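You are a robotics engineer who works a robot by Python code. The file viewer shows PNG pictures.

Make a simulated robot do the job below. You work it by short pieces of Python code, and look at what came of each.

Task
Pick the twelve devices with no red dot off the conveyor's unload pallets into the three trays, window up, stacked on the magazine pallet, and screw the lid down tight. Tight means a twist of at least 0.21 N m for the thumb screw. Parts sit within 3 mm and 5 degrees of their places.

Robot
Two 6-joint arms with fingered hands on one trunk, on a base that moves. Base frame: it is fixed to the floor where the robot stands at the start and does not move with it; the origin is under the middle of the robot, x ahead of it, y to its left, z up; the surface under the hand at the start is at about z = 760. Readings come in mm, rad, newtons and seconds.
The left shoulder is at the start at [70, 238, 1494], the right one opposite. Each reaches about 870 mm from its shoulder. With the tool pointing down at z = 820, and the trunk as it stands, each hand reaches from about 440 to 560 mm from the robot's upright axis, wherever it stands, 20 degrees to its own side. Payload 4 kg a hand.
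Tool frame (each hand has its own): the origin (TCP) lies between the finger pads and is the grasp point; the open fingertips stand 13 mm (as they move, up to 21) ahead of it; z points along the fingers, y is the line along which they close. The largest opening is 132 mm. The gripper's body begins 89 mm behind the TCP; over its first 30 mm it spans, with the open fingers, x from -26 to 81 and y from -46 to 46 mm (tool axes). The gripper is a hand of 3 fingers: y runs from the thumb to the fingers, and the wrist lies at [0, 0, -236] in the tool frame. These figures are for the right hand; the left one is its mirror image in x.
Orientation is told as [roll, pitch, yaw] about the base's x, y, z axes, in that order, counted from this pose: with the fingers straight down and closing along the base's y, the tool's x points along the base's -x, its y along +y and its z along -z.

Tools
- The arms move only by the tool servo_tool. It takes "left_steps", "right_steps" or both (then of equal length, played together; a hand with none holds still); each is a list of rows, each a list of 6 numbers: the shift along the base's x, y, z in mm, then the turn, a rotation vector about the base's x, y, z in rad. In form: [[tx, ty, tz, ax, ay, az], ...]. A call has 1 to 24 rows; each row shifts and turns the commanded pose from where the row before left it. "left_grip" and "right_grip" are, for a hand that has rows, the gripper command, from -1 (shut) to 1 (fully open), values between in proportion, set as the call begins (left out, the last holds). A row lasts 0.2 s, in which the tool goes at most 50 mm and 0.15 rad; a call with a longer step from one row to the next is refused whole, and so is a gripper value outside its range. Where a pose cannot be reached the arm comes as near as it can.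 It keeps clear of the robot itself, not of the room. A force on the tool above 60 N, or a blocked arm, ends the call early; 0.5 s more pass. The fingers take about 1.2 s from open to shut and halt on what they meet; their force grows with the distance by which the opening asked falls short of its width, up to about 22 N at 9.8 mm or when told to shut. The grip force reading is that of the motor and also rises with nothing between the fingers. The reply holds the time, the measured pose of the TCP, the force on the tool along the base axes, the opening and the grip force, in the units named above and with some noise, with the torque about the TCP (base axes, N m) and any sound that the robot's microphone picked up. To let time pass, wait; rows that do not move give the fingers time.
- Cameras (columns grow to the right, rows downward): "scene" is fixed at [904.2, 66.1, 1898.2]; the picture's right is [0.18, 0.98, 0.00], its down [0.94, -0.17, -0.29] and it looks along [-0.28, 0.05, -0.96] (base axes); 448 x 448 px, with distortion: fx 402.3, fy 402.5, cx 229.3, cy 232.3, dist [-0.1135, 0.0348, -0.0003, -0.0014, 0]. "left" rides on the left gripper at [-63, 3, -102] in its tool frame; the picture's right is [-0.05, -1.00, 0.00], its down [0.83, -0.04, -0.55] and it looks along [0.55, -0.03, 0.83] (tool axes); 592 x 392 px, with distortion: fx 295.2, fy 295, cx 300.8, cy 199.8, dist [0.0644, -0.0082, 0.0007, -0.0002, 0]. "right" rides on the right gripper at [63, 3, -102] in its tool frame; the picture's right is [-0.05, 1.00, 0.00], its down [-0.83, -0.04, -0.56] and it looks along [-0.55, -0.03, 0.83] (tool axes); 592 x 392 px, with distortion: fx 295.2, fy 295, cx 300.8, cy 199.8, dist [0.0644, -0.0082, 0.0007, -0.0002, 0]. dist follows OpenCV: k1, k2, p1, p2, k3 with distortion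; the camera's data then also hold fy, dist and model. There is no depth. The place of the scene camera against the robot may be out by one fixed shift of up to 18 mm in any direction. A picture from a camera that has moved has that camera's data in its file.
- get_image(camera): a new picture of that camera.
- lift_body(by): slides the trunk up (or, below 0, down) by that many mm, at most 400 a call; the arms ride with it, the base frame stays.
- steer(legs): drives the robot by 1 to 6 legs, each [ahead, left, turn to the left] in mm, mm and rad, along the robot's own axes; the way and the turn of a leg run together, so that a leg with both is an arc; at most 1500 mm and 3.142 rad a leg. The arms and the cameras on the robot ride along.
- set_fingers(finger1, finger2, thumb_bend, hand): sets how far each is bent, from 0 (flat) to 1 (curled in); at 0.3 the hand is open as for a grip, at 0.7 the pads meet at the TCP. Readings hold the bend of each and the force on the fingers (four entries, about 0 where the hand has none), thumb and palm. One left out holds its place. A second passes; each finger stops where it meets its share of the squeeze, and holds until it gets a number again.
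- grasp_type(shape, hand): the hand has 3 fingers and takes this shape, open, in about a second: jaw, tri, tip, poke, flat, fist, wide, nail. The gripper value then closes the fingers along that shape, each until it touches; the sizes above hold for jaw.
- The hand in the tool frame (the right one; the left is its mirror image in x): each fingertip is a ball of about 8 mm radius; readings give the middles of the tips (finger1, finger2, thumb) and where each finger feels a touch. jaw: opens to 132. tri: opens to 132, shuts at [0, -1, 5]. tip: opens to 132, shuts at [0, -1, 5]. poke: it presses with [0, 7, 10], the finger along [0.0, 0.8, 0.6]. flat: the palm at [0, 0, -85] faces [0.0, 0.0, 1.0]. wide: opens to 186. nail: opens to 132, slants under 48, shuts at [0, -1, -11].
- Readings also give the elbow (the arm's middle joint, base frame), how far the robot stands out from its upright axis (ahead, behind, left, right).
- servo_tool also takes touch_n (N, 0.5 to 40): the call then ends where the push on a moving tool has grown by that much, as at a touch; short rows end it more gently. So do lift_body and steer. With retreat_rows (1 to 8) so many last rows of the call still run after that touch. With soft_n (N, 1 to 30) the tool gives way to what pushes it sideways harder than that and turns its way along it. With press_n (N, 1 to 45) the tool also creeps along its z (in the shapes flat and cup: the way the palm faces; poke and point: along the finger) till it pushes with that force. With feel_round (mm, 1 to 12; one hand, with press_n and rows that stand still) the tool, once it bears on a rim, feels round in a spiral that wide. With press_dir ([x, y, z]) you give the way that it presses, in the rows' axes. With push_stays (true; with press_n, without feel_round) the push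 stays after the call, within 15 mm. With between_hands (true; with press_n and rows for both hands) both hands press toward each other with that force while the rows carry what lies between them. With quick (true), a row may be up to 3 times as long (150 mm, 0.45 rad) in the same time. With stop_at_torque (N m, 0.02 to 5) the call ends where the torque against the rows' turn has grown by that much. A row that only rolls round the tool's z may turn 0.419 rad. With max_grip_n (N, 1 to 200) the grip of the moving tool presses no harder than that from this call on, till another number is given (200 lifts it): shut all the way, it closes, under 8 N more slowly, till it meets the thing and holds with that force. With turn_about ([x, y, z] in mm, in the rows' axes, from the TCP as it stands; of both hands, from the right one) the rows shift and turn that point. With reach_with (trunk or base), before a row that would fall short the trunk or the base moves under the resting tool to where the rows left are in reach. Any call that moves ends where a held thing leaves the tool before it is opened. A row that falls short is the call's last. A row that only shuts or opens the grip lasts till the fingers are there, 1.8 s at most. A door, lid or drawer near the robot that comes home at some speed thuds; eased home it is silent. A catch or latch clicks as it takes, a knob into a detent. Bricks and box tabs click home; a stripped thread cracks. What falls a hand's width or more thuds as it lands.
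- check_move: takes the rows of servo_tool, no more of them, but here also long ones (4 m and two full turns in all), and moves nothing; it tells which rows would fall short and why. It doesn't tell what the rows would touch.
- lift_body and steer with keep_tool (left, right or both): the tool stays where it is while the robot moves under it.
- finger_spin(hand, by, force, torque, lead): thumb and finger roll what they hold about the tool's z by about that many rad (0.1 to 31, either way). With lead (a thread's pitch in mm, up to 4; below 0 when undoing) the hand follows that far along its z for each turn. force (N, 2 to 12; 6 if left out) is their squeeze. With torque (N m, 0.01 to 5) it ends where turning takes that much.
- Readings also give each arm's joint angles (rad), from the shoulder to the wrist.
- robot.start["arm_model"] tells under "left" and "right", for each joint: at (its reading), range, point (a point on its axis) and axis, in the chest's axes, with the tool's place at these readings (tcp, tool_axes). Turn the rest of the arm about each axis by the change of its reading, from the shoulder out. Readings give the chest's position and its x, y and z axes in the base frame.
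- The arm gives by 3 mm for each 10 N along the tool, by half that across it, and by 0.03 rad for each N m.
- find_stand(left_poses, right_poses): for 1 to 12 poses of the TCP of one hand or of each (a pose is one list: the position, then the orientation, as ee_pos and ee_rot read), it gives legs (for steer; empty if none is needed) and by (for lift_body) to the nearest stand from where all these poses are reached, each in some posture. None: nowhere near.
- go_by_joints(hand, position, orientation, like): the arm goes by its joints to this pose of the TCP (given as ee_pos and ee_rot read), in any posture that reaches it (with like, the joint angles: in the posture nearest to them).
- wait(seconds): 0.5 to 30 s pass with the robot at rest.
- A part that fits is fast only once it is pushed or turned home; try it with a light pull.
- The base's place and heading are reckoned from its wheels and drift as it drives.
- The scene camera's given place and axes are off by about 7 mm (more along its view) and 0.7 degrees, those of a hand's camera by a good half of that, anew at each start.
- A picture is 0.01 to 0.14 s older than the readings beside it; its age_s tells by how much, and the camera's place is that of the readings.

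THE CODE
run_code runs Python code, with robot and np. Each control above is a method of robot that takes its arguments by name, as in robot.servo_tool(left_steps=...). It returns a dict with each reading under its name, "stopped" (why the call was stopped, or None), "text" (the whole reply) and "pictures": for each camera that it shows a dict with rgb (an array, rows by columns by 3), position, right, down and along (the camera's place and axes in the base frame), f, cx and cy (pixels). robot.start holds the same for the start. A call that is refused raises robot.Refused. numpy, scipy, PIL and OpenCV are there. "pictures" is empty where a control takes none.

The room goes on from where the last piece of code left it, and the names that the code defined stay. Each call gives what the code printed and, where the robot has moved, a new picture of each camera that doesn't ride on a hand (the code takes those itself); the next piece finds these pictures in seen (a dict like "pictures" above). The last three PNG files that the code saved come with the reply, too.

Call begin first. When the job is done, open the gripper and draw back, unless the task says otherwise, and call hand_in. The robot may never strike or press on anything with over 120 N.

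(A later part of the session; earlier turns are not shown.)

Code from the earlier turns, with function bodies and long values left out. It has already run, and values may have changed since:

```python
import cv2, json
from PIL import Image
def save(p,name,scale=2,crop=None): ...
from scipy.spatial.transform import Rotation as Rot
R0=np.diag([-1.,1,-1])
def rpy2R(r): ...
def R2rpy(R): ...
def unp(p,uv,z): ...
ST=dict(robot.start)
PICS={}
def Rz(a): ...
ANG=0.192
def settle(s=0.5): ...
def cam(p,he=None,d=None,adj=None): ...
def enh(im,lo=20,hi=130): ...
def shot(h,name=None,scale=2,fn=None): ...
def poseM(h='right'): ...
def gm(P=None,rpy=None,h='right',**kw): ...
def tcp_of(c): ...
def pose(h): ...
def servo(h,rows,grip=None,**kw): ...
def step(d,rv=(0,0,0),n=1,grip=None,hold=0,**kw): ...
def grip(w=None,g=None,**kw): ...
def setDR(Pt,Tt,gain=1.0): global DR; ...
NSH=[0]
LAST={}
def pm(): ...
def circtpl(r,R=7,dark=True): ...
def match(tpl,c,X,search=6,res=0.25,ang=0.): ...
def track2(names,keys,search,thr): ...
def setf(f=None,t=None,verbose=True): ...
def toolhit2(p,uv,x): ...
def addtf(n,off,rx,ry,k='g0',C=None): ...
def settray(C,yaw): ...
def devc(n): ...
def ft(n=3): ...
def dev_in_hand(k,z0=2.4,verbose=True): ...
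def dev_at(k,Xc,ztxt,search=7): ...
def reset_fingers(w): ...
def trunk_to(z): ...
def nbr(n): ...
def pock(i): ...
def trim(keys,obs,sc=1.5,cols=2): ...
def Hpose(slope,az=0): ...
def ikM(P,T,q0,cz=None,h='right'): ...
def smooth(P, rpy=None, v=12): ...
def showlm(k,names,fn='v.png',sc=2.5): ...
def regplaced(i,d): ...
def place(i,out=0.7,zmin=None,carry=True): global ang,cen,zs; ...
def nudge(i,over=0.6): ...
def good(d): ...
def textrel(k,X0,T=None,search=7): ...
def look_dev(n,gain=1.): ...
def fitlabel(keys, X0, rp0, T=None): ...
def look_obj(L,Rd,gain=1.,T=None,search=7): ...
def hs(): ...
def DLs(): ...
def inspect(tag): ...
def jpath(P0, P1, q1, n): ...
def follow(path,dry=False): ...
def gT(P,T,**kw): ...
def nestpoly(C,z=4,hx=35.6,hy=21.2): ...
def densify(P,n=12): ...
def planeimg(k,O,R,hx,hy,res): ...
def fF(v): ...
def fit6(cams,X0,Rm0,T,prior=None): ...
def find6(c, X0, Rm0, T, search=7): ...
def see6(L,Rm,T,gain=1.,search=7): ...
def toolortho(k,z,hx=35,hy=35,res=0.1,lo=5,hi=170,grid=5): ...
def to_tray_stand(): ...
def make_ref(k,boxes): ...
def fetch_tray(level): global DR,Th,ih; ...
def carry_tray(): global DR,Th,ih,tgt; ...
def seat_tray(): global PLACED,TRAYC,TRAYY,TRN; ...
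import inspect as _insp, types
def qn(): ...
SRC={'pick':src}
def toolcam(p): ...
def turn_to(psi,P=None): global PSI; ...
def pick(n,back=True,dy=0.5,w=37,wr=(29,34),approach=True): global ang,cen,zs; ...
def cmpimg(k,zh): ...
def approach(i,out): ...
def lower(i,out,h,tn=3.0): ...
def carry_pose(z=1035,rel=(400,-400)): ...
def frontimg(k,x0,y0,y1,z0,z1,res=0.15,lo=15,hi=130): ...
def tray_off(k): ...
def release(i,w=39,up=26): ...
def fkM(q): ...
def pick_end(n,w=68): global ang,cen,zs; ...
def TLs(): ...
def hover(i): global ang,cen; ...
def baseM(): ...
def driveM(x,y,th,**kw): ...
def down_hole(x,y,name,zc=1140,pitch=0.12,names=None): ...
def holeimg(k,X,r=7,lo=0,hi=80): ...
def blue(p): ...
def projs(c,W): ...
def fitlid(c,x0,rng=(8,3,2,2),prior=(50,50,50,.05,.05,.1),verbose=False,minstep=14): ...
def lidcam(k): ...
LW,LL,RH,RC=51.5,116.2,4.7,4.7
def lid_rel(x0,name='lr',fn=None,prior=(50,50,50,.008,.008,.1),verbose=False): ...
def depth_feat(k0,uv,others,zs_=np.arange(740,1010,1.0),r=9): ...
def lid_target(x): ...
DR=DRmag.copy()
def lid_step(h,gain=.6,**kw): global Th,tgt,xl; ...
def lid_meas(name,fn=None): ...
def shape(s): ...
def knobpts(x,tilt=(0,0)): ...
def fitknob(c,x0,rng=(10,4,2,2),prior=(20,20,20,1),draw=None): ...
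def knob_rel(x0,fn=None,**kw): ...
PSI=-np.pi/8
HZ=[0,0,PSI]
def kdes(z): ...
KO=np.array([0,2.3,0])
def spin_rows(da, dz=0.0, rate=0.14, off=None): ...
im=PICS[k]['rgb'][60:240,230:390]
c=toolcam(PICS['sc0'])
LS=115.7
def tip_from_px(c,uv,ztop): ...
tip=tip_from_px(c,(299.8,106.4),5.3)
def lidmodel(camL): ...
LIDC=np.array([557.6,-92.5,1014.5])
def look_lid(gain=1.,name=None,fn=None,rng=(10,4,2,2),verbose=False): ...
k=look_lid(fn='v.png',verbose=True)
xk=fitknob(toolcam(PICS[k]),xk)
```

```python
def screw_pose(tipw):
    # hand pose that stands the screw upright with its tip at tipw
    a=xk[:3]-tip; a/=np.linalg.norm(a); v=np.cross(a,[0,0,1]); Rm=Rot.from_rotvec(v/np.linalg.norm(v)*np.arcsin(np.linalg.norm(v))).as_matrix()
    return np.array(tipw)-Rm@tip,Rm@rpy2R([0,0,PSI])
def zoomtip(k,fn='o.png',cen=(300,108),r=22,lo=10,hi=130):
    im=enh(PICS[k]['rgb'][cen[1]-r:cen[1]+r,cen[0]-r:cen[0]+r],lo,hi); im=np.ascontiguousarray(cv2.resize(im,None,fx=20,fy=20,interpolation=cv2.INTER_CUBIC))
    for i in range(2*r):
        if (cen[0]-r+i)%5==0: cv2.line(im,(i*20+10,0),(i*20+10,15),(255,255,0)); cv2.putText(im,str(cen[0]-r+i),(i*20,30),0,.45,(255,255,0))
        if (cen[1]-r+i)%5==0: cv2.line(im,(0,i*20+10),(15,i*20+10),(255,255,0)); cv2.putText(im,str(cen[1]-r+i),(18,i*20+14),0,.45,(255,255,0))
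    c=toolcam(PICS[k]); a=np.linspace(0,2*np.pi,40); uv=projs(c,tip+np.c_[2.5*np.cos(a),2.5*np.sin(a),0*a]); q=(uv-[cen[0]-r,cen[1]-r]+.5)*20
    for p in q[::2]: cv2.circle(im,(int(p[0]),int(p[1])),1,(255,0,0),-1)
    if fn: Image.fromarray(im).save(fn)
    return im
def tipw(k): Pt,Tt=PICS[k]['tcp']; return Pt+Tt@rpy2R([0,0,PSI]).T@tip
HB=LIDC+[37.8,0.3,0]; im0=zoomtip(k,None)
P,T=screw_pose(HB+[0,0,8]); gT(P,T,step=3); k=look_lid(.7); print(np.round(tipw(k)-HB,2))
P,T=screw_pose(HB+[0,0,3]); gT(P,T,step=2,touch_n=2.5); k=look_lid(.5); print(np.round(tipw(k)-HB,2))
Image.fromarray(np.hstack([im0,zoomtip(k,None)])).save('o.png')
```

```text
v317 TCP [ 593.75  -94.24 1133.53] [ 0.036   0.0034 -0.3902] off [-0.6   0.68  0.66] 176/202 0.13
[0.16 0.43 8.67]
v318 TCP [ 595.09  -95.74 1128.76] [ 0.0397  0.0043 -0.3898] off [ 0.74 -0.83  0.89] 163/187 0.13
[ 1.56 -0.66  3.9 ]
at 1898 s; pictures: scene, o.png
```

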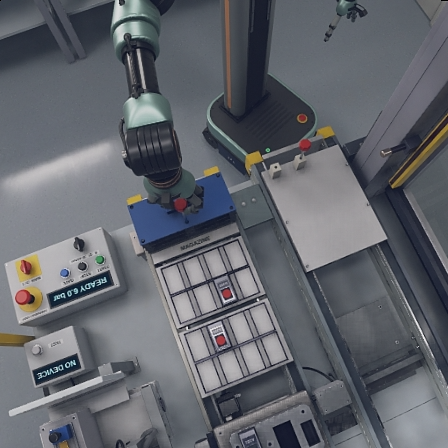

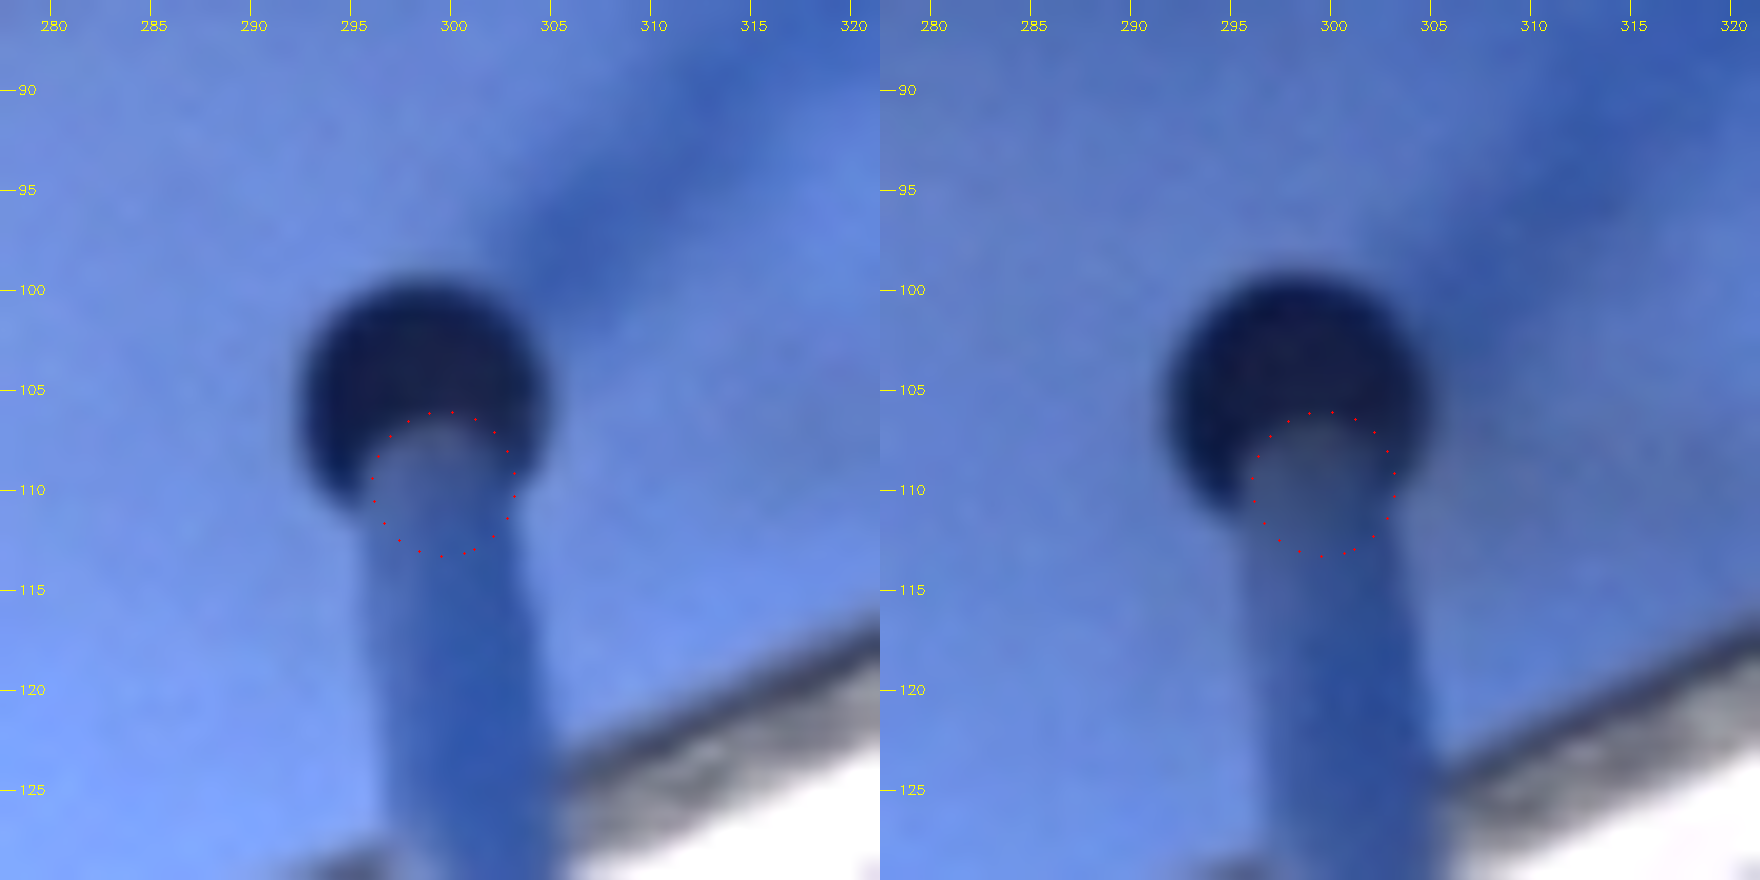

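```python
tip=tip_from_px(toolcam(PICS[k]),(299.4,106.6),5.3); print(tip)
def feed(H,hs_):
    for h in hs_:
        P,T=screw_pose(H+[0,0,h]); r=gT(P,T,step=3,touch_n=2.5); k=look_lid(.6,rng=(5,3,2,2)); print('  h',h,'tip',np.round(tipw(k)-H,2),'F',ST['right_mean force'],'T',ST['right_torque'])
        if r['stopped']: break
    return k
k=feed(HB,[2,-6,-20,-38,-55,-70,-77]); save(PICS[k],'v.png'); print(fitknob(toolcam(PICS[k]),xk))
```

```text
[   0.64086329   -1.67723174 -110.4       ]
v319 TCP [ 594.3   -95.42 1127.25] [ 0.046   0.0065 -0.395 ] off [-0.05 -0.51  0.37] 168/192 0.13
  h 2 tip [0.83 0.07 2.4 ] F [0.25, 0.21, -0.27] T [-0.01, -0.02, -0.02]
v320 TCP [ 593.71  -95.05 1119.56] [ 0.0438  0.0072 -0.3958] off [-0.64 -0.14  0.69] 166/191 0.1
  h -6 tip [ 0.07  0.24 -5.29] F [0.01, 0.34, -0.53] T [0.0, 0.04, 0.03]
v321 TCP [ 595.63  -94.64 1104.58] [ 0.0418  0.0081 -0.3962] off [ 1.28  0.26 -0.3 ] 166/189 0.14
  h -20 tip [  1.82   0.48 -20.29] F [0.01, -0.02, -0.14] T [-0.02, 0.0, 0.0]
v322 TCP [ 595.02  -92.78 1087.37] [ 0.0353  0.0083 -0.3989] off [0.67 2.13 0.49] 151/178 0.18
  h -38 tip [  0.91   1.69 -37.51] F [-0.08, -0.29, -0.19] T [0.01, 0.01, -0.01]
v323 TCP [ 594.85  -94.72 1069.36] [ 0.038   0.0083 -0.3896] off [ 0.5   0.18 -0.52] 121/147 0.21
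  h -55 tip [ 8.400e-01  3.000e-02 -5.552e+01] F [-0.06, -0.13, -0.81] T [0.02, 0.01, -0.01]
v324 TCP [ 594.76  -95.85 1055.81] [ 0.048   0.0124 -0.3864] off [ 0.42 -0.95  0.93] 100/108 0.15
  h -70 tip [  0.75   0.1  -69.04] F [-0.13, -0.16, -0.75] T [0.02, 0.01, -0.02]
v325 TCP [ 593.74  -94.68 1048.04] [ 0.0463  0.0105 -0.3869] off [-0.6   0.23  0.16] 83/86 0.1
  h -77 tip [ -0.15   1.02 -76.81] F [-0.25, -0.4, -0.58] T [0.01, -0.03, 0.02]
[0.89787245 2.6748272  5.2980664  0.00637761]
at 1910 s; pictures: scene, v.png
```

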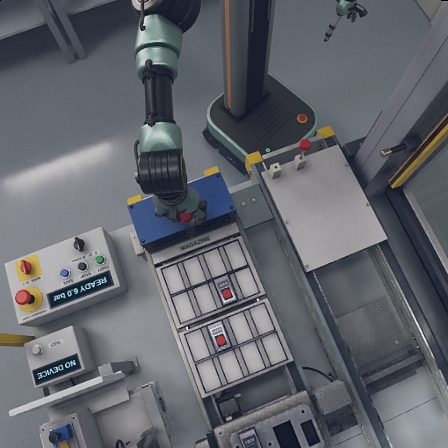

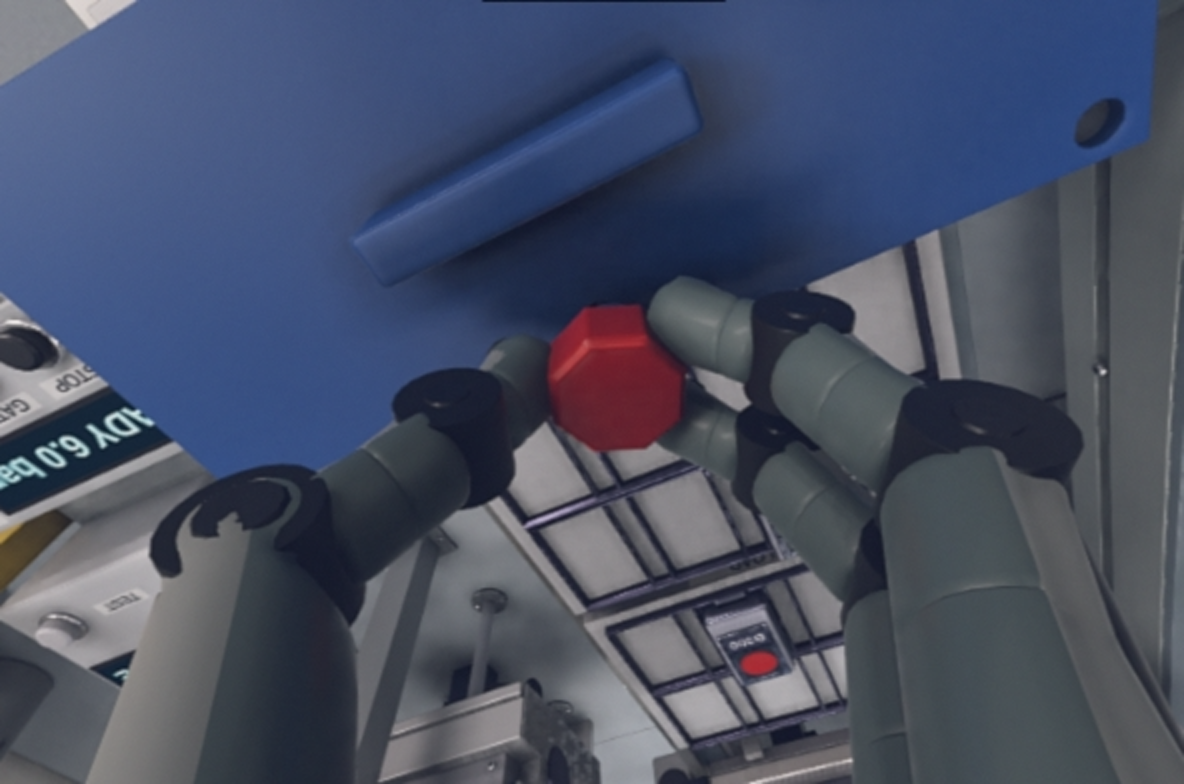

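```python
r=step([0,-0.3,-14],n=10,touch_n=2.5); k=look_lid(.4,rng=(5,3,2,2)); print('tip',np.round(tipw(k)-HB,2),'F',ST['right_mean force'],'T',ST['right_torque']); print(fitknob(toolcam(PICS[k]),xk))
```

```text
>> stopped in row 8 (right hand): the force on the tool changed by as much as was asked; the commanded pose now lies on the row's line, as far along as the tool got
v326 TCP [ 594.41  -94.26 1040.64] [ 0.0397  0.0075 -0.3902] off [-0.06  0.91 -1.79] 63/66 0.13
tip [  0.55   0.63 -84.23] F [-1.35, 1.34, 0.95] T [0.0, 0.0, -0.02]
[0.8331783  2.76198259 5.49127251 0.00786613]
at 1912 s; pictures: scene
```

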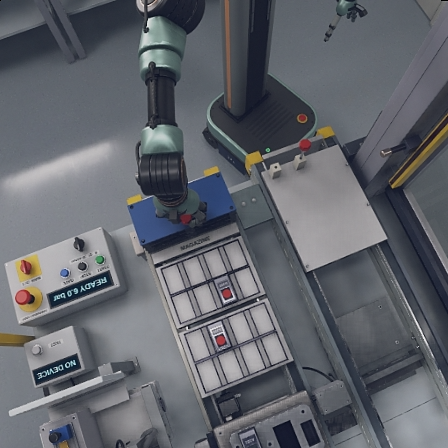

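```python
def FM(): return np.round(Rz(DR[2]-ANG)@np.array(ST['right_mean force']),2)
def knobw(k,x): Pt,Tt=PICS[k]['tcp']; return Pt+Tt@rpy2R([0,0,PSI]).T@x[:3]
step([-0.3,0.5,0],n=2); settle(); print(FM(),ST['right_torque'])
r=servo('right',[[0]*6]*6,press_n=3); k=look_lid(.4,rng=(5,3,2,2)); xk=fitknob(toolcam(PICS[k]),xk); print(FM(),ST['right_torque'],'knob',np.round(knobw(k,xk)-HB,2))
KO=Rz(-PSI)@np.array([xk[0],xk[1],0]); print(KO)
r=servo('right',spin_rows(np.radians(-32.5),rate=0.08),press_n=3); PSI=np.radians(-55); k=look_lid(.4,rng=(6,3,2,2),fn='v.png'); xk=fitknob(toolcam(PICS[k]),np.r_[Rz(PSI)@KO+[0,0,5.3],xk[3]-np.radians(32.5)]); print(FM(),ST['right_torque'],xk,'knob',np.round(knobw(k,xk)-HB,2),hs())
```

```text
[0.91 0.44 1.52] [-0.01, -0.02, 0.0]
v327 TCP [ 594.28  -94.15 1040.5 ] [ 0.0389  0.0065 -0.3906] off [ 0.03  0.6  -1.  ] 63/66 0.13
[ 1.85 -0.03  3.08] [-0.01, 0.0, 0.0] knob [-0.22  0.58 31.75]
[-0.16976014  2.90751736  0.        ]
v328 TCP [ 592.72  -92.28 1040.9 ] [ 0.0375  0.0035 -0.9598] off [-0.85  1.35  0.23] 128/139 0.14
[ 2.73 -2.9   1.23] [0.0, 0.01, -0.01] [ 2.3135821   1.61743782  5.59665148 -0.54413521] knob [-0.53  1.4  32.1 ] (16.6, [13.1, 13.8, 20.8], [[11.9, 16.0, 5.1], [-11.8, 16.1, 5.1], [0.4, -17.0, 3.5]])
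at 1918 s; pictures: scene, v.png
```

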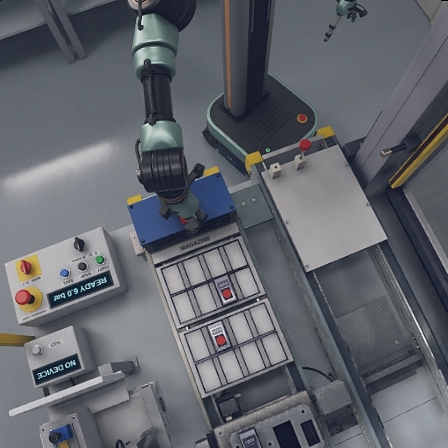

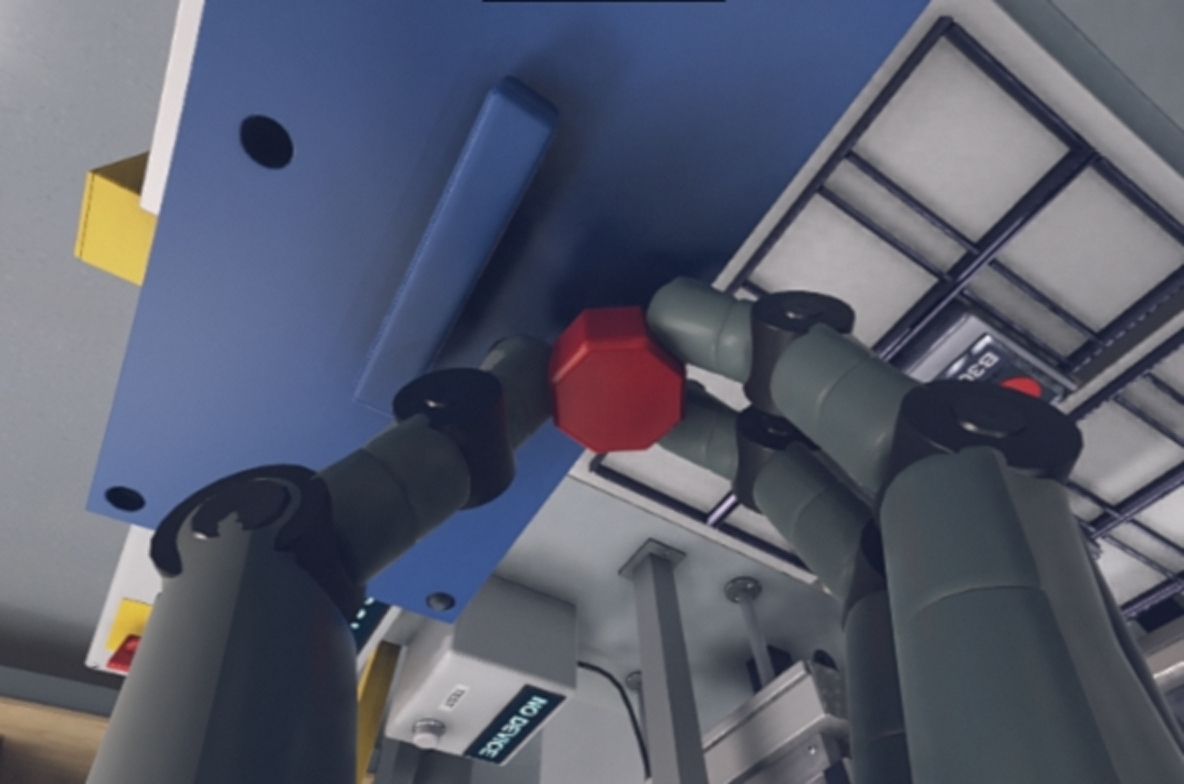

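```python
KO=np.array([-0.15,2.9,0]); KZ=3.5; PH=[xk[3]]
def kdes(z): return Rz(PSI)@KO+[0,0,z]
def centre_knob(tol=0.5,n=3):
    global xk
    for j in range(n):
        settle(); shot('right','kk'); xk=fitknob(toolcam(PICS['kk']),np.r_[kdes(KZ),PH[0]]); e=xk[:3]-kdes(KZ)
        if np.abs(e[:2]).max()<tol and abs(e[2])<1.0: break
        assert np.abs(e).max()<6
        step(e*.85,n=2)
    PH[0]=xk[3]; return e
def stroke(a0,a1,press=None,tq=0.1,measure=True,rate=0.12):
    global PSI,xk
    a0,a1=np.radians([a0,a1])
    if abs(a0-PSI)>0.01: servo('right',spin_rows(a0-PSI)); PSI=a0
    gm(poseM()[0],[0,0,PSI]); e=centre_knob()
    grip(g=-1); settle(); f0=FM(); w=ST['right_width']; assert 13<w<21,w
    kw=dict(press_n=press) if press else {}
    r=servo('right',spin_rows(a1-a0,dz=0 if press else (a1-a0)/2/np.pi*0.8,rate=rate),stop_at_torque=tq,**kw); stopped=r['stopped']
    settle(); PSI=poseM()[1][2]; PH[0]+=PSI-a0
    msg='stroke to %.0f deg  err %s F0 %s F %s Tz %.3f w %.1f'%(np.degrees(PSI),np.round(e,1),np.round(f0,1),np.round(FM(),1),ST['right_torque'][2],ST['right_width'])
    if stopped: print(msg,'STOPPED'); return True
    grip(25); 
    if measure:
        with contextlib.redirect_stdout(io.StringIO()): k=look_lid(.3,rng=(6,3,2,2))
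        xk=fitknob(toolcam(PICS[k]),np.r_[kdes(KZ),PH[0]]); msg+='  knob %s slip %.2f'%(np.round(knobw(k,xk)-HK,2),xk[3]-PH[0]); PH[0]=xk[3]
    print(msg); return False
import io,contextlib
HK=HB; grip(25); settle(); k=look_lid(.5,rng=(6,3,2,2)); xk=fitknob(toolcam(PICS[k]),xk); print('free knob',np.round(knobw(k,xk)-HB,2))
step([0,0,1.5],n=2); gm(poseM()[0],[0,0,PSI],astep=0.02); print(centre_knob())
for j in range(4):
    if stroke(35,-55,press=3): break
shot('right',fn='v.png')
```

```text
v329 TCP [ 592.19  -92.24 1041.41] [ 0.0387  0.0047 -0.9587] off [-1.04  0.85  0.65] 123/134 0.13
free knob [-0.56  1.36 32.1 ]
[-0.45055557  0.36328436 -0.32844852]
stroke to -55 deg  err [-0.5  0.3 -0.1] F0 [ 1.4 -1.4 -0.4] F [ 2.1 -3.3  1.4] Tz 0.010 w 18.4  knob [-0.3   1.58 31.87] slip 0.03
Traceback (most recent call last):
  File "code200", line 31, in <module>
    if stroke(35,-55,press=3): break
       ~~~~~~^^^^^^^^^^^^^^^^
  File "code200", line 16, in stroke
    grip(g=-1); settle(); f0=FM(); w=ST['right_width']; assert 13<w<21,w
                                                               ^^^^^^^
AssertionError: 21.2
at 1945 s; pictures: scene
```

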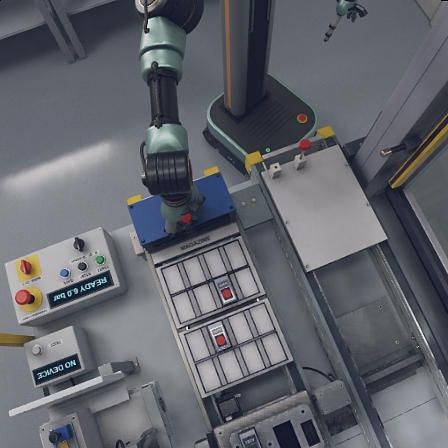

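```python
settle(1); print(hs(),ST['right_touch'],FM(),ST['right_torque']); x=knob_rel(np.r_[kdes(KZ),PH[0]],fn='v.png'); print(kdes(KZ),np.degrees((x[3]-PSI)%(np.pi/4)))
```

```text
(21.0, [5.3, 6.4, 12.7], [[11.7, 16.6, 3.3], [-12.4, 15.0, 4.9], [-0.2, -18.2, 2.8]]) [[7.4, 13.0, 4.4], [-8.2, 12.4, 4.9], [0.4, -10.5, 3.2]] [ 0.91 -0.33  0.19] [-0.02, 0.03, 0.02]
  knob in hand frame [-1.97  1.81  3.75 -2.13] 84/99/110 0.2
[-1.78624447  2.28950446  3.5       ] 22.905565858152578
at 1947 s; pictures: scene, v.png
```

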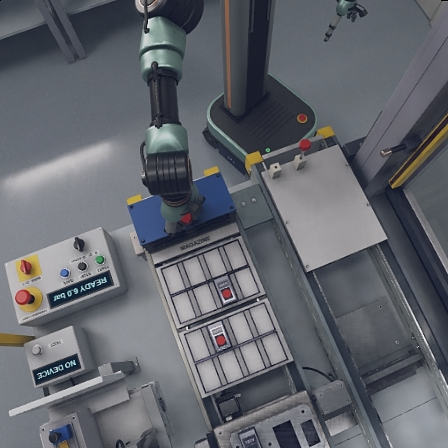

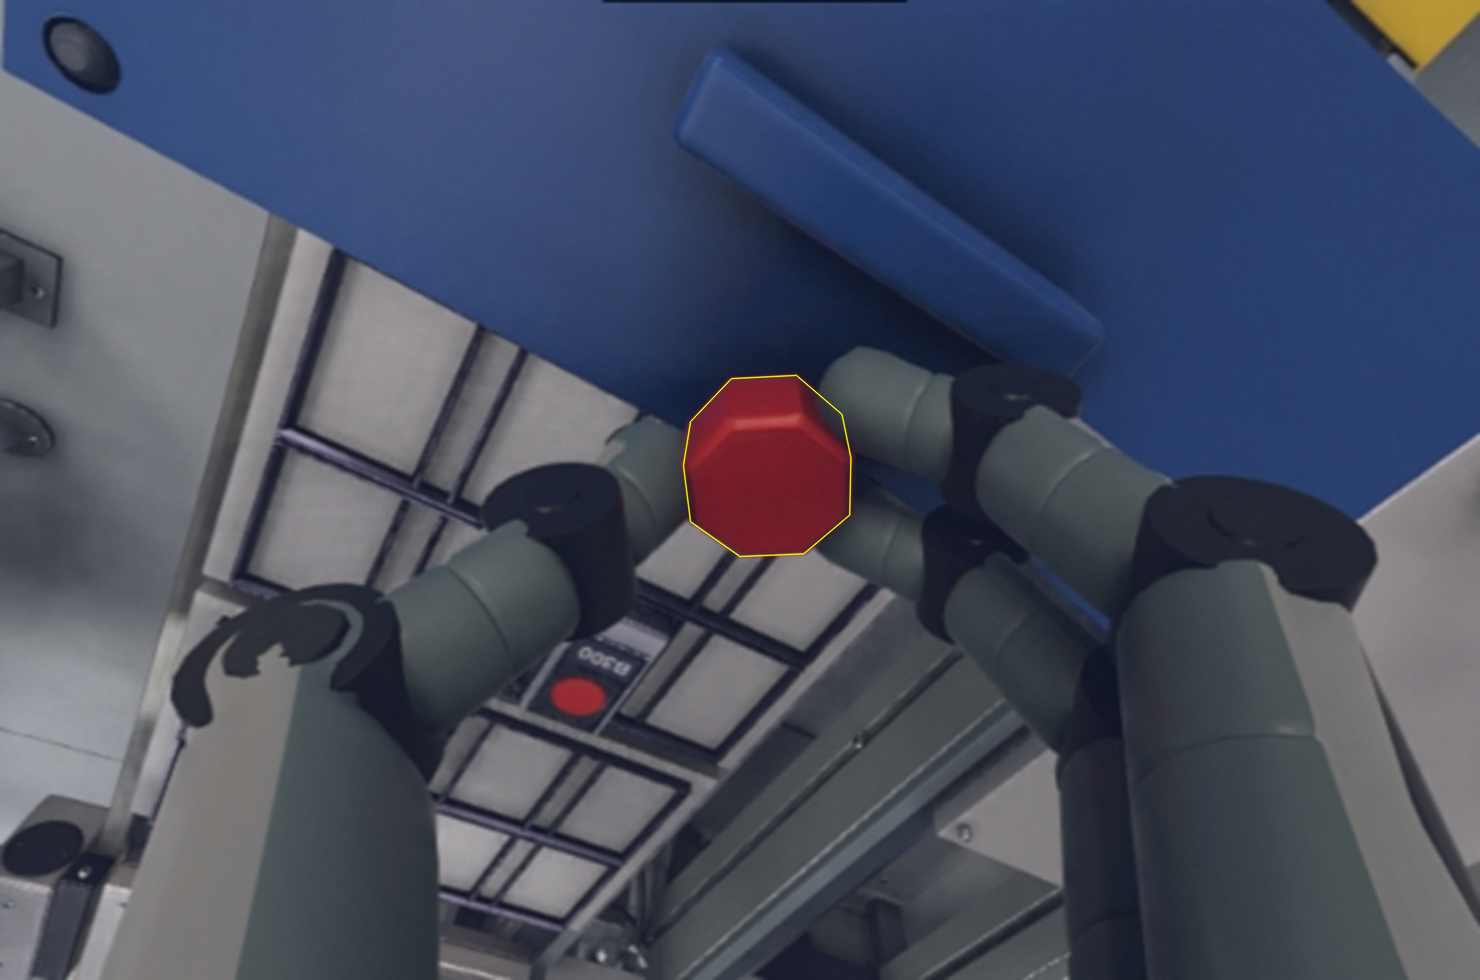

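```python
SRC['stroke']=_insp.getsource(stroke).replace('13<w<21','13<w<24').replace('grip(25); ','grip(27); '); exec(SRC['stroke'])
for j in range(6):
    if stroke(35,-55,press=3): break
shot('right',fn='v.png')
```

```text
stroke to -55 deg  err [-0.2 -0.5  0.3] F0 [ 0.9 -0.1  0. ] F [ 4.3 -4.6  3.4] Tz 0.030 w 21.4  knob [-0.27  1.62 31.5 ] slip 0.02
stroke to -55 deg  err [ 0.3 -0.3  0.6] F0 [ 2.3 -0.3  0.2] F [ 4.7 -2.9  2.7] Tz 0.030 w 21.0  knob [-0.26  1.31 31.05] slip 0.05
stroke to -55 deg  err [-0.8 -0.2 -0.7] F0 [1.  0.5 0.2] F [ 2.9 -0.6  3. ] Tz 0.010 w 20.7  knob [-0.18  1.27 30.63] slip 0.04
stroke to -55 deg  err [-0.  -0.2 -0.2] F0 [0.1 0.3 0.2] F [ 3.1 -1.6  3.5] Tz 0.030 w 19.2  knob [-0.28  1.43 30.67] slip 0.03
stroke to -55 deg  err [ 0.6 -1.1 -0.7] F0 [-0.8  0.8 -0.2] F [0.8 1.8 3.1] Tz 0.010 w 19.4  knob [-0.09  0.99 29.98] slip 0.03
stroke to -55 deg  err [-0.3  0.1  0.5] F0 [-0.2 -1.7 -0.1] F [ 0.6 -1.5  1.8] Tz 0.020 w 20.3  knob [-0.28  1.53 30.43] slip 0.04
at 2020 s; pictures: scene, v.png
```

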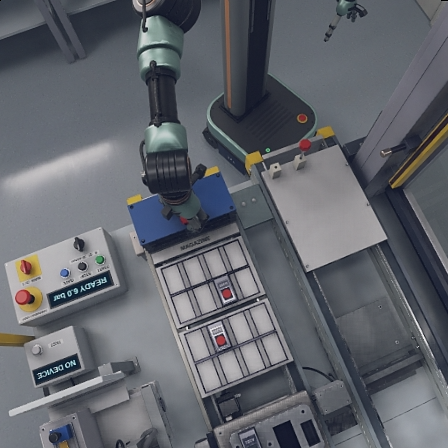

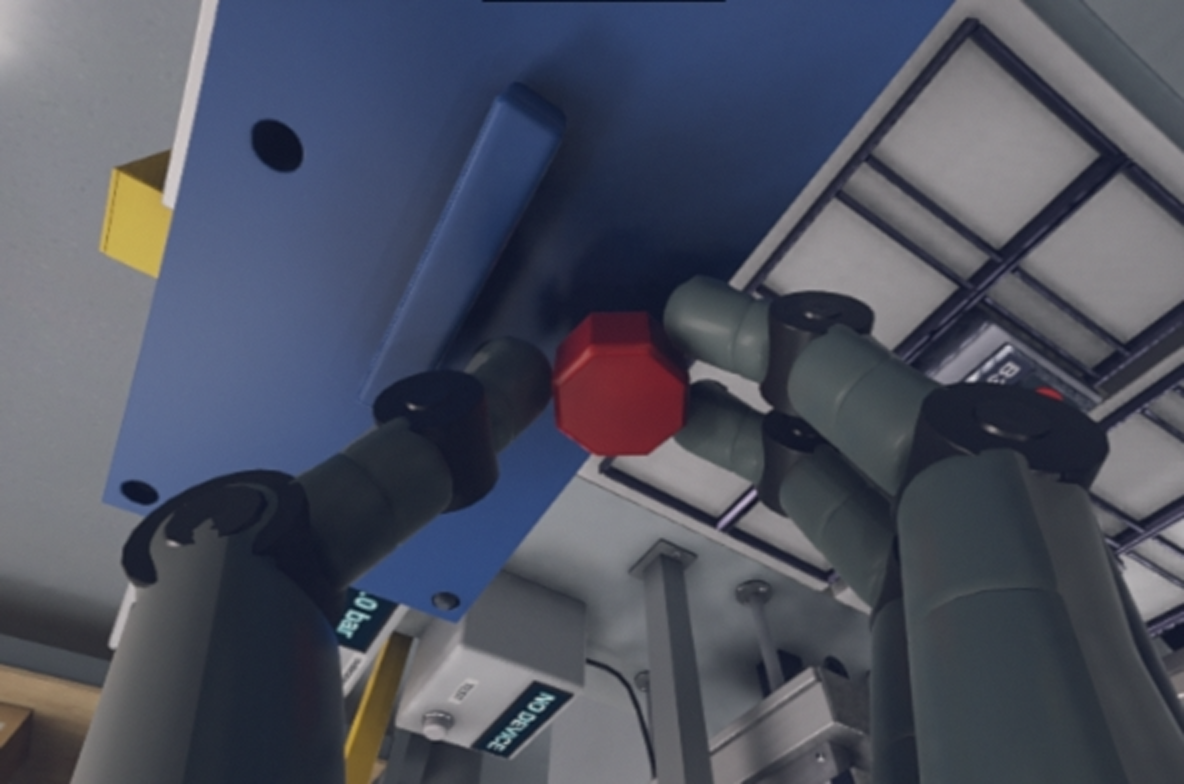

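```python
KZ=2.8
done=stroke(35,-50)
for j in range(9):
    if done: break
    done=stroke(40,-50)
shot('right',fn='v.png'); print(done,ST['right_touch'])
```

```text
stroke to -50 deg  err [ 0.1 -0.3  0.9] F0 [ 0.6 -0.9  0.2] F [ 0.3  2.3 -3. ] Tz 0.010 w 18.8  knob [ 0.05  1.46 29.78] slip 0.03
stroke to -50 deg  err [0.3 0.1 0.7] F0 [-0.5  0.  -0.1] F [ 2.2 -0.7 -1.1] Tz -0.020 w 17.6  knob [-0.06  1.48 29.64] slip 0.02
stroke to -50 deg  err [ 0.2 -0.4 -0.3] F0 [ 0.4  0.  -0. ] F [ 7.3 -1.9 -0.1] Tz -0.010 w 18.5  knob [-0.12  1.58 29.6 ] slip 0.02
stroke to -50 deg  err [0.3 0.1 0.5] F0 [0.4 0.2 0.2] F [ 3.  -1.2 -0.2] Tz 0.030 w 19.5  knob [-0.04  1.59 29.27] slip 0.01
stroke to -50 deg  err [-0.5  0.9  0.6] F0 [-0.2 -0.  -0.2] F [ 1.7  2.6 -0.1] Tz 0.020 w 18.8  knob [-0.04  1.64 29.09] slip 0.01
stroke to -50 deg  err [-0.3 -0.3  0.4] F0 [ 0.  -2.1 -0.1] F [ 1.2 -3.3  0. ] Tz 0.000 w 17.1  knob [2.000e-02 1.570e+00 2.869e+01] slip 0.00
stroke to -50 deg  err [-0.2  0.1  0.5] F0 [-2.  -0.6  0.5] F [ 2.  -2.9 -0. ] Tz 0.010 w 16.8  knob [1.000e-02 1.470e+00 2.841e+01] slip 0.01
stroke to -50 deg  err [0.4 0.  0.4] F0 [ 0.6 -1.7  0.4] F [ 3.1 -0.4  0.4] Tz 0.010 w 17.0  knob [-0.04  1.47 28.19] slip -0.00
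stroke to -50 deg  err [-0.3  0.4 -0.1] F0 [ 0.6 -1.5 -0.2] F [-2.1  1.8 -0.3] Tz 0.040 w 19.2  knob [-0.14  1.46 28.23] slip 0.01
  >> stopped in row 10 (right hand): the torque grew by the amount asked; the commanded pose is now the measured one
stroke to -20 deg  err [ 0.4 -0.   0.4] F0 [ 0.7 -1.2 -0.2] F [1.1 0.2 0.4] Tz 0.010 w 20.1 STOPPED
True [[8.1, 12.5, 4.8], [-8.0, 11.8, 4.1], [-0.3, -10.9, 3.0]]
at 2151 s; pictures: scene, v.png
```

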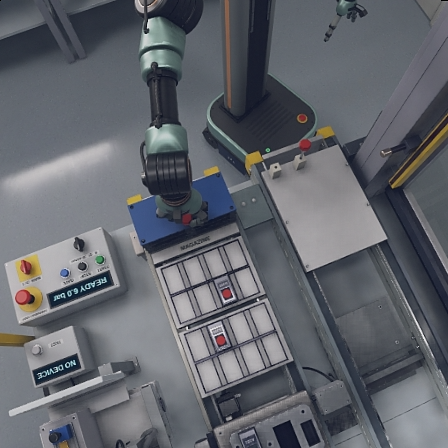

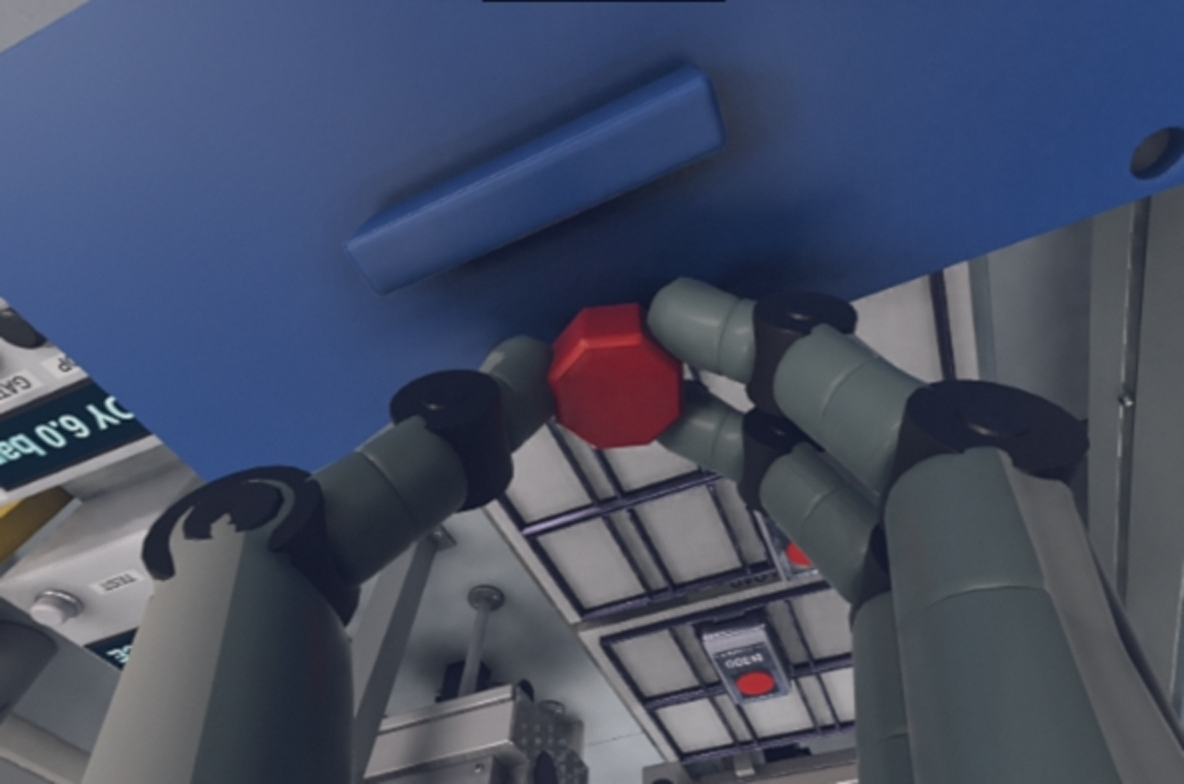

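```python
grip(30); settle(); k=look_lid(.5,rng=(6,3,2,2)); xk=fitknob(toolcam(PICS[k]),np.r_[kdes(KZ),PH[0]]); print(np.round(knobw(k,xk)-HB,2),xk[3]-PH[0]); PHB=xk[3]
step([0,0,50],n=5); PSI=-np.pi/8; HZ=[0,0,PSI]; gm([570,0,1100],HZ); print(qn())
driveM(-200,420,0.405); driveM(-200,290,0.405); pm(); driveM(-200,290,0.6); pm(); print(baseM(),qn())
```

```text
v347 TCP [ 593.35  -94.02 1039.24] [-0.0019  0.0004 -0.3583] off [-1.28 -1.2   0.58] 65/73 0.14
[-0.06  0.66 27.65] 0.018175809505759588
[-0.073  1.243  0.     1.384  1.255 -1.435 -0.955]
base C [-1.93257e+02  4.32831e+02  3.84000e-01] front 96 stopped None
base C [-195.808  287.65     0.378] front 93 stopped None
read [ 415.5 -138.4 1100.7] [-0.002 -0.001 -0.392] F [0.5, 1.0, 0.3] T [-0.03, 0.02, 0.0] w 30.8 g 0.1 ff [0.0, 0.0, 0.0, 0.0, 0.0, 0.0] stop None
base C [-194.919  297.461    0.579] front 106 stopped None
read [ 484.3   -6.  1101.4] [-0.002 -0.001 -0.197] F [-0.5, -0.6, 0.6] T [-0.01, 0.02, 0.0] w 30.8 g 0.2 ff [0.1, 0.0, 0.0, 0.0, 0.0, 0.0] stop None
[-197.57120247  293.62994255    0.60762134] [-0.065  1.236  0.     1.377  1.25  -1.443 -0.953]
at 2163 s; pictures: scene
```

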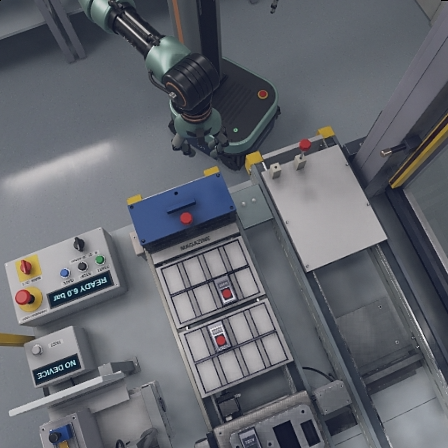

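```python
gm([515,-70,1110],HZ); k=look_lid(1,rng=(16,8,3,2,2),fn='v0.png',verbose=True); k=look_lid(1)
grip(40); gm([524,100,1090],HZ); gm([524,228,1068],HZ); xk=knob_rel([1,2,-30,0],fn='v.png',rng=(16,8,3,2,2)); print(qn())
```

```text
{'c1': (13, -0.33), 'c2': (8, -0.8), 'c3': (13, -0.66), 'c4': (9, 0.01), 'hA': (13, -0.28), 'x+1': (34, 0.03), 'x-1': (74, -0.05), 'y+1': (48, -0.0), 'y-1': (22, 0.17)}
v348 TCP [ 512.16  -68.86 1109.8 ] [-0.0005 -0.0073 -0.3918] off [-2.84  1.14 -0.2 ] 211/234 0.12
v349 TCP [ 512.19  -68.82 1109.71] [-0.0004 -0.0075 -0.3918] off [ 0.03  0.04 -0.08] 207/234 0.11
  knob in hand frame [-1.870e+00  7.880e+00 -2.901e+01  1.000e-02] 77/79/90 0.11
[ 0.602  0.469  0.     1.108  0.387 -1.749 -0.778]
at 2171 s; pictures: scene, v0.png, v.png
```

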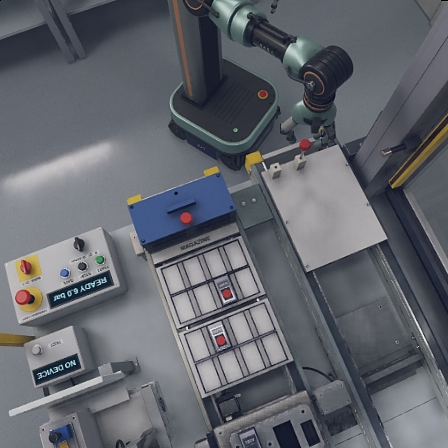

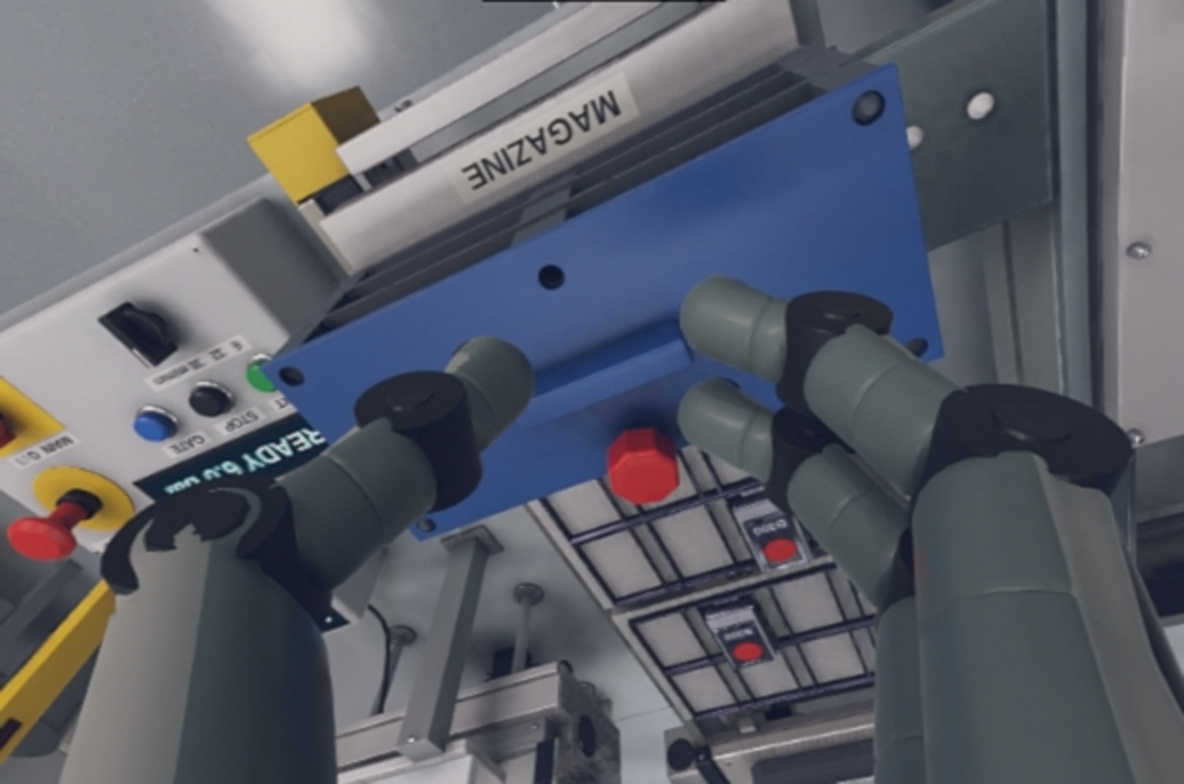

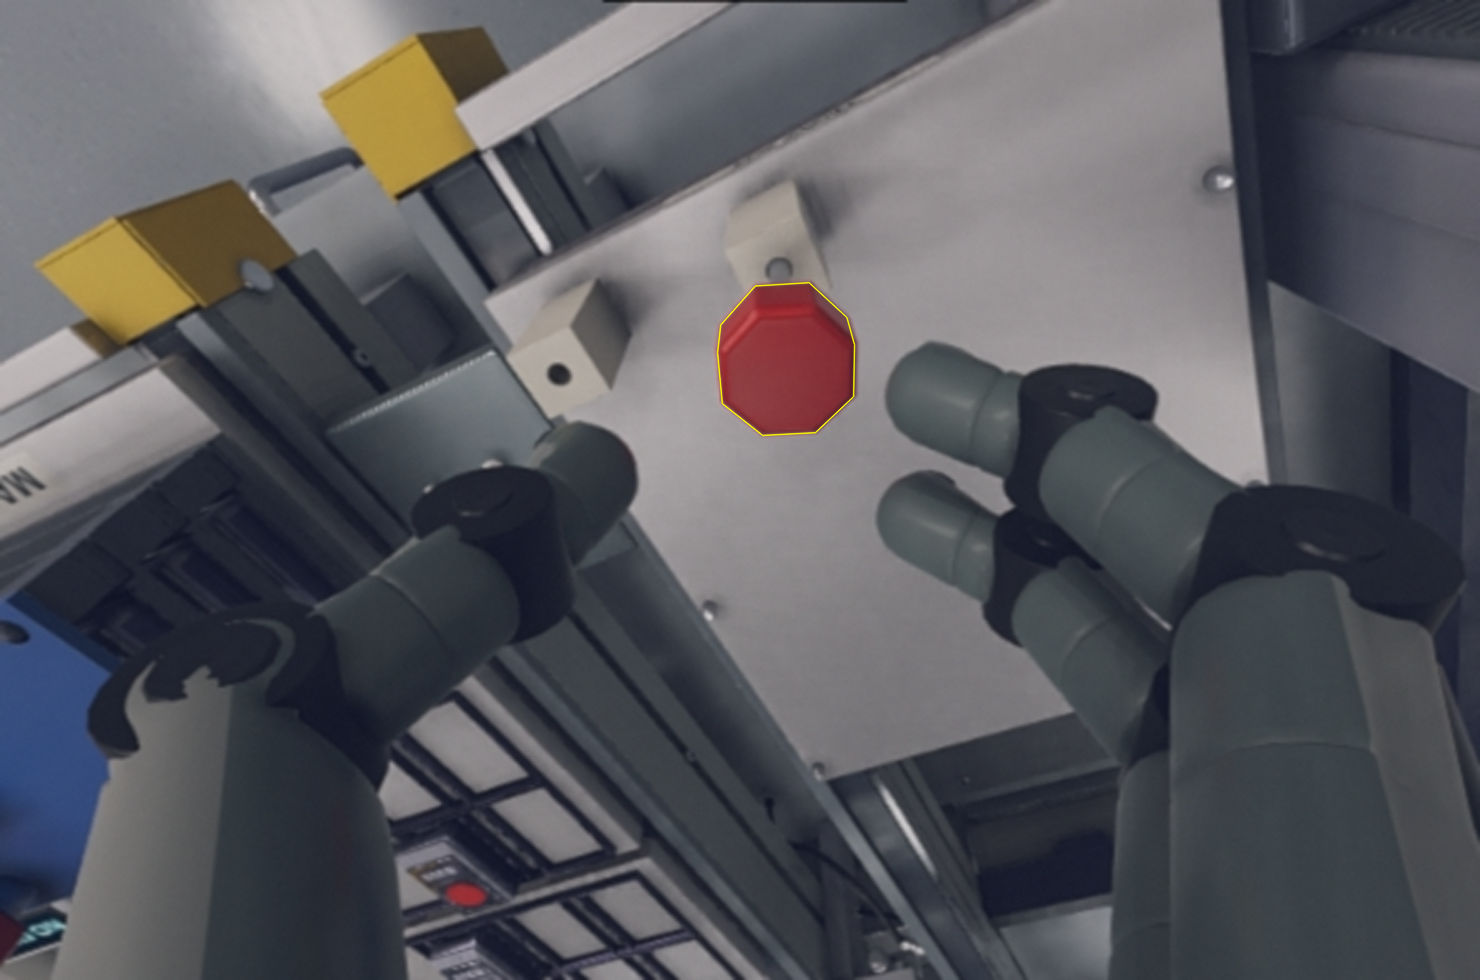

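```python
step(xk[:3]-kdes(-14),n=3); xk=knob_rel(np.r_[kdes(-14),xk[3]])
step((xk[:3]-kdes(-4))*[.8,.8,1],n=3,touch_n=3); xk=knob_rel(np.r_[kdes(-4),xk[3]])
step((xk[:3]-kdes(4))*[.7,.7,1],n=3,touch_n=3); KZ=4; PH=[xk[3]]; print(centre_knob())
grip(28); grip(g=-1); settle(1.5); pm(); print(hs(),ST['right_touch'],FM()); xk=knob_rel(xk)
assert 13<ST['right_width']<24 and min(ST['right_finger forces'][:2])>4
step([0,0,10],n=4,touch_n=4); xk=knob_rel(xk); print(FM())
step([0,0,20],n=5,touch_n=4); step([0,0,24],n=6,touch_n=4); xk=knob_rel(xk); pm(); print(hs())
shot('right','sc0',fn='v.png'); zoomtip('sc0',lo=20,hi=200)
```

```text
knob in hand frame [ 2.240e+00  4.220e+00 -1.512e+01  1.000e-02] 81/82/94 0.07
  knob in hand frame [ 2.07  3.28 -4.22  0.01] 88/88/104 0.1
[0.22612956 0.15955133 0.12490076]
read [ 520.6  237.3 1033.4] [ 0.    -0.001 -0.394] F [0.2, 1.2, 0.5] T [0.04, 0.0, 0.01] w 17.6 g 22.4 ff [10.3, 10.0, 0.1, 0.0, 20.1, 0.0] stop None
(17.6, [10.3, 10.0, 20.1], [[12.4, 15.7, 5.1], [-12.4, 16.1, 5.4], [0.5, -17.1, 3.4]]) [[7.6, 13.7, 5.0], [-8.1, 11.5, 5.2], [0.3, -10.8, 3.3]] [ 0.35  0.31 -0.16]
  knob in hand frame [1.51 2.46 5.28 0.01] 79/94/112 0.12
  knob in hand frame [1.48 2.5  5.34 0.  ] 86/94/112 0.14
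[-0.24  0.21 -0.34]
  knob in hand frame [1.43 2.41 5.39 0.  ] 85/94/112 0.13
read [ 522.2  235.9 1086.2] [-0.002 -0.001 -0.394] F [-0.9, -0.2, -0.6] T [-0.02, -0.02, 0.02] w 17.9 g 21.8 ff [10.8, 10.8, 0.0, 0.1, 20.9, 0.0] stop None
(17.9, [10.8, 10.8, 20.9], [[12.4, 15.7, 5.1], [-12.4, 16.1, 5.4], [-0.4, -16.7, 3.8]])
at 2185 s; pictures: scene, v.png, o.png
```

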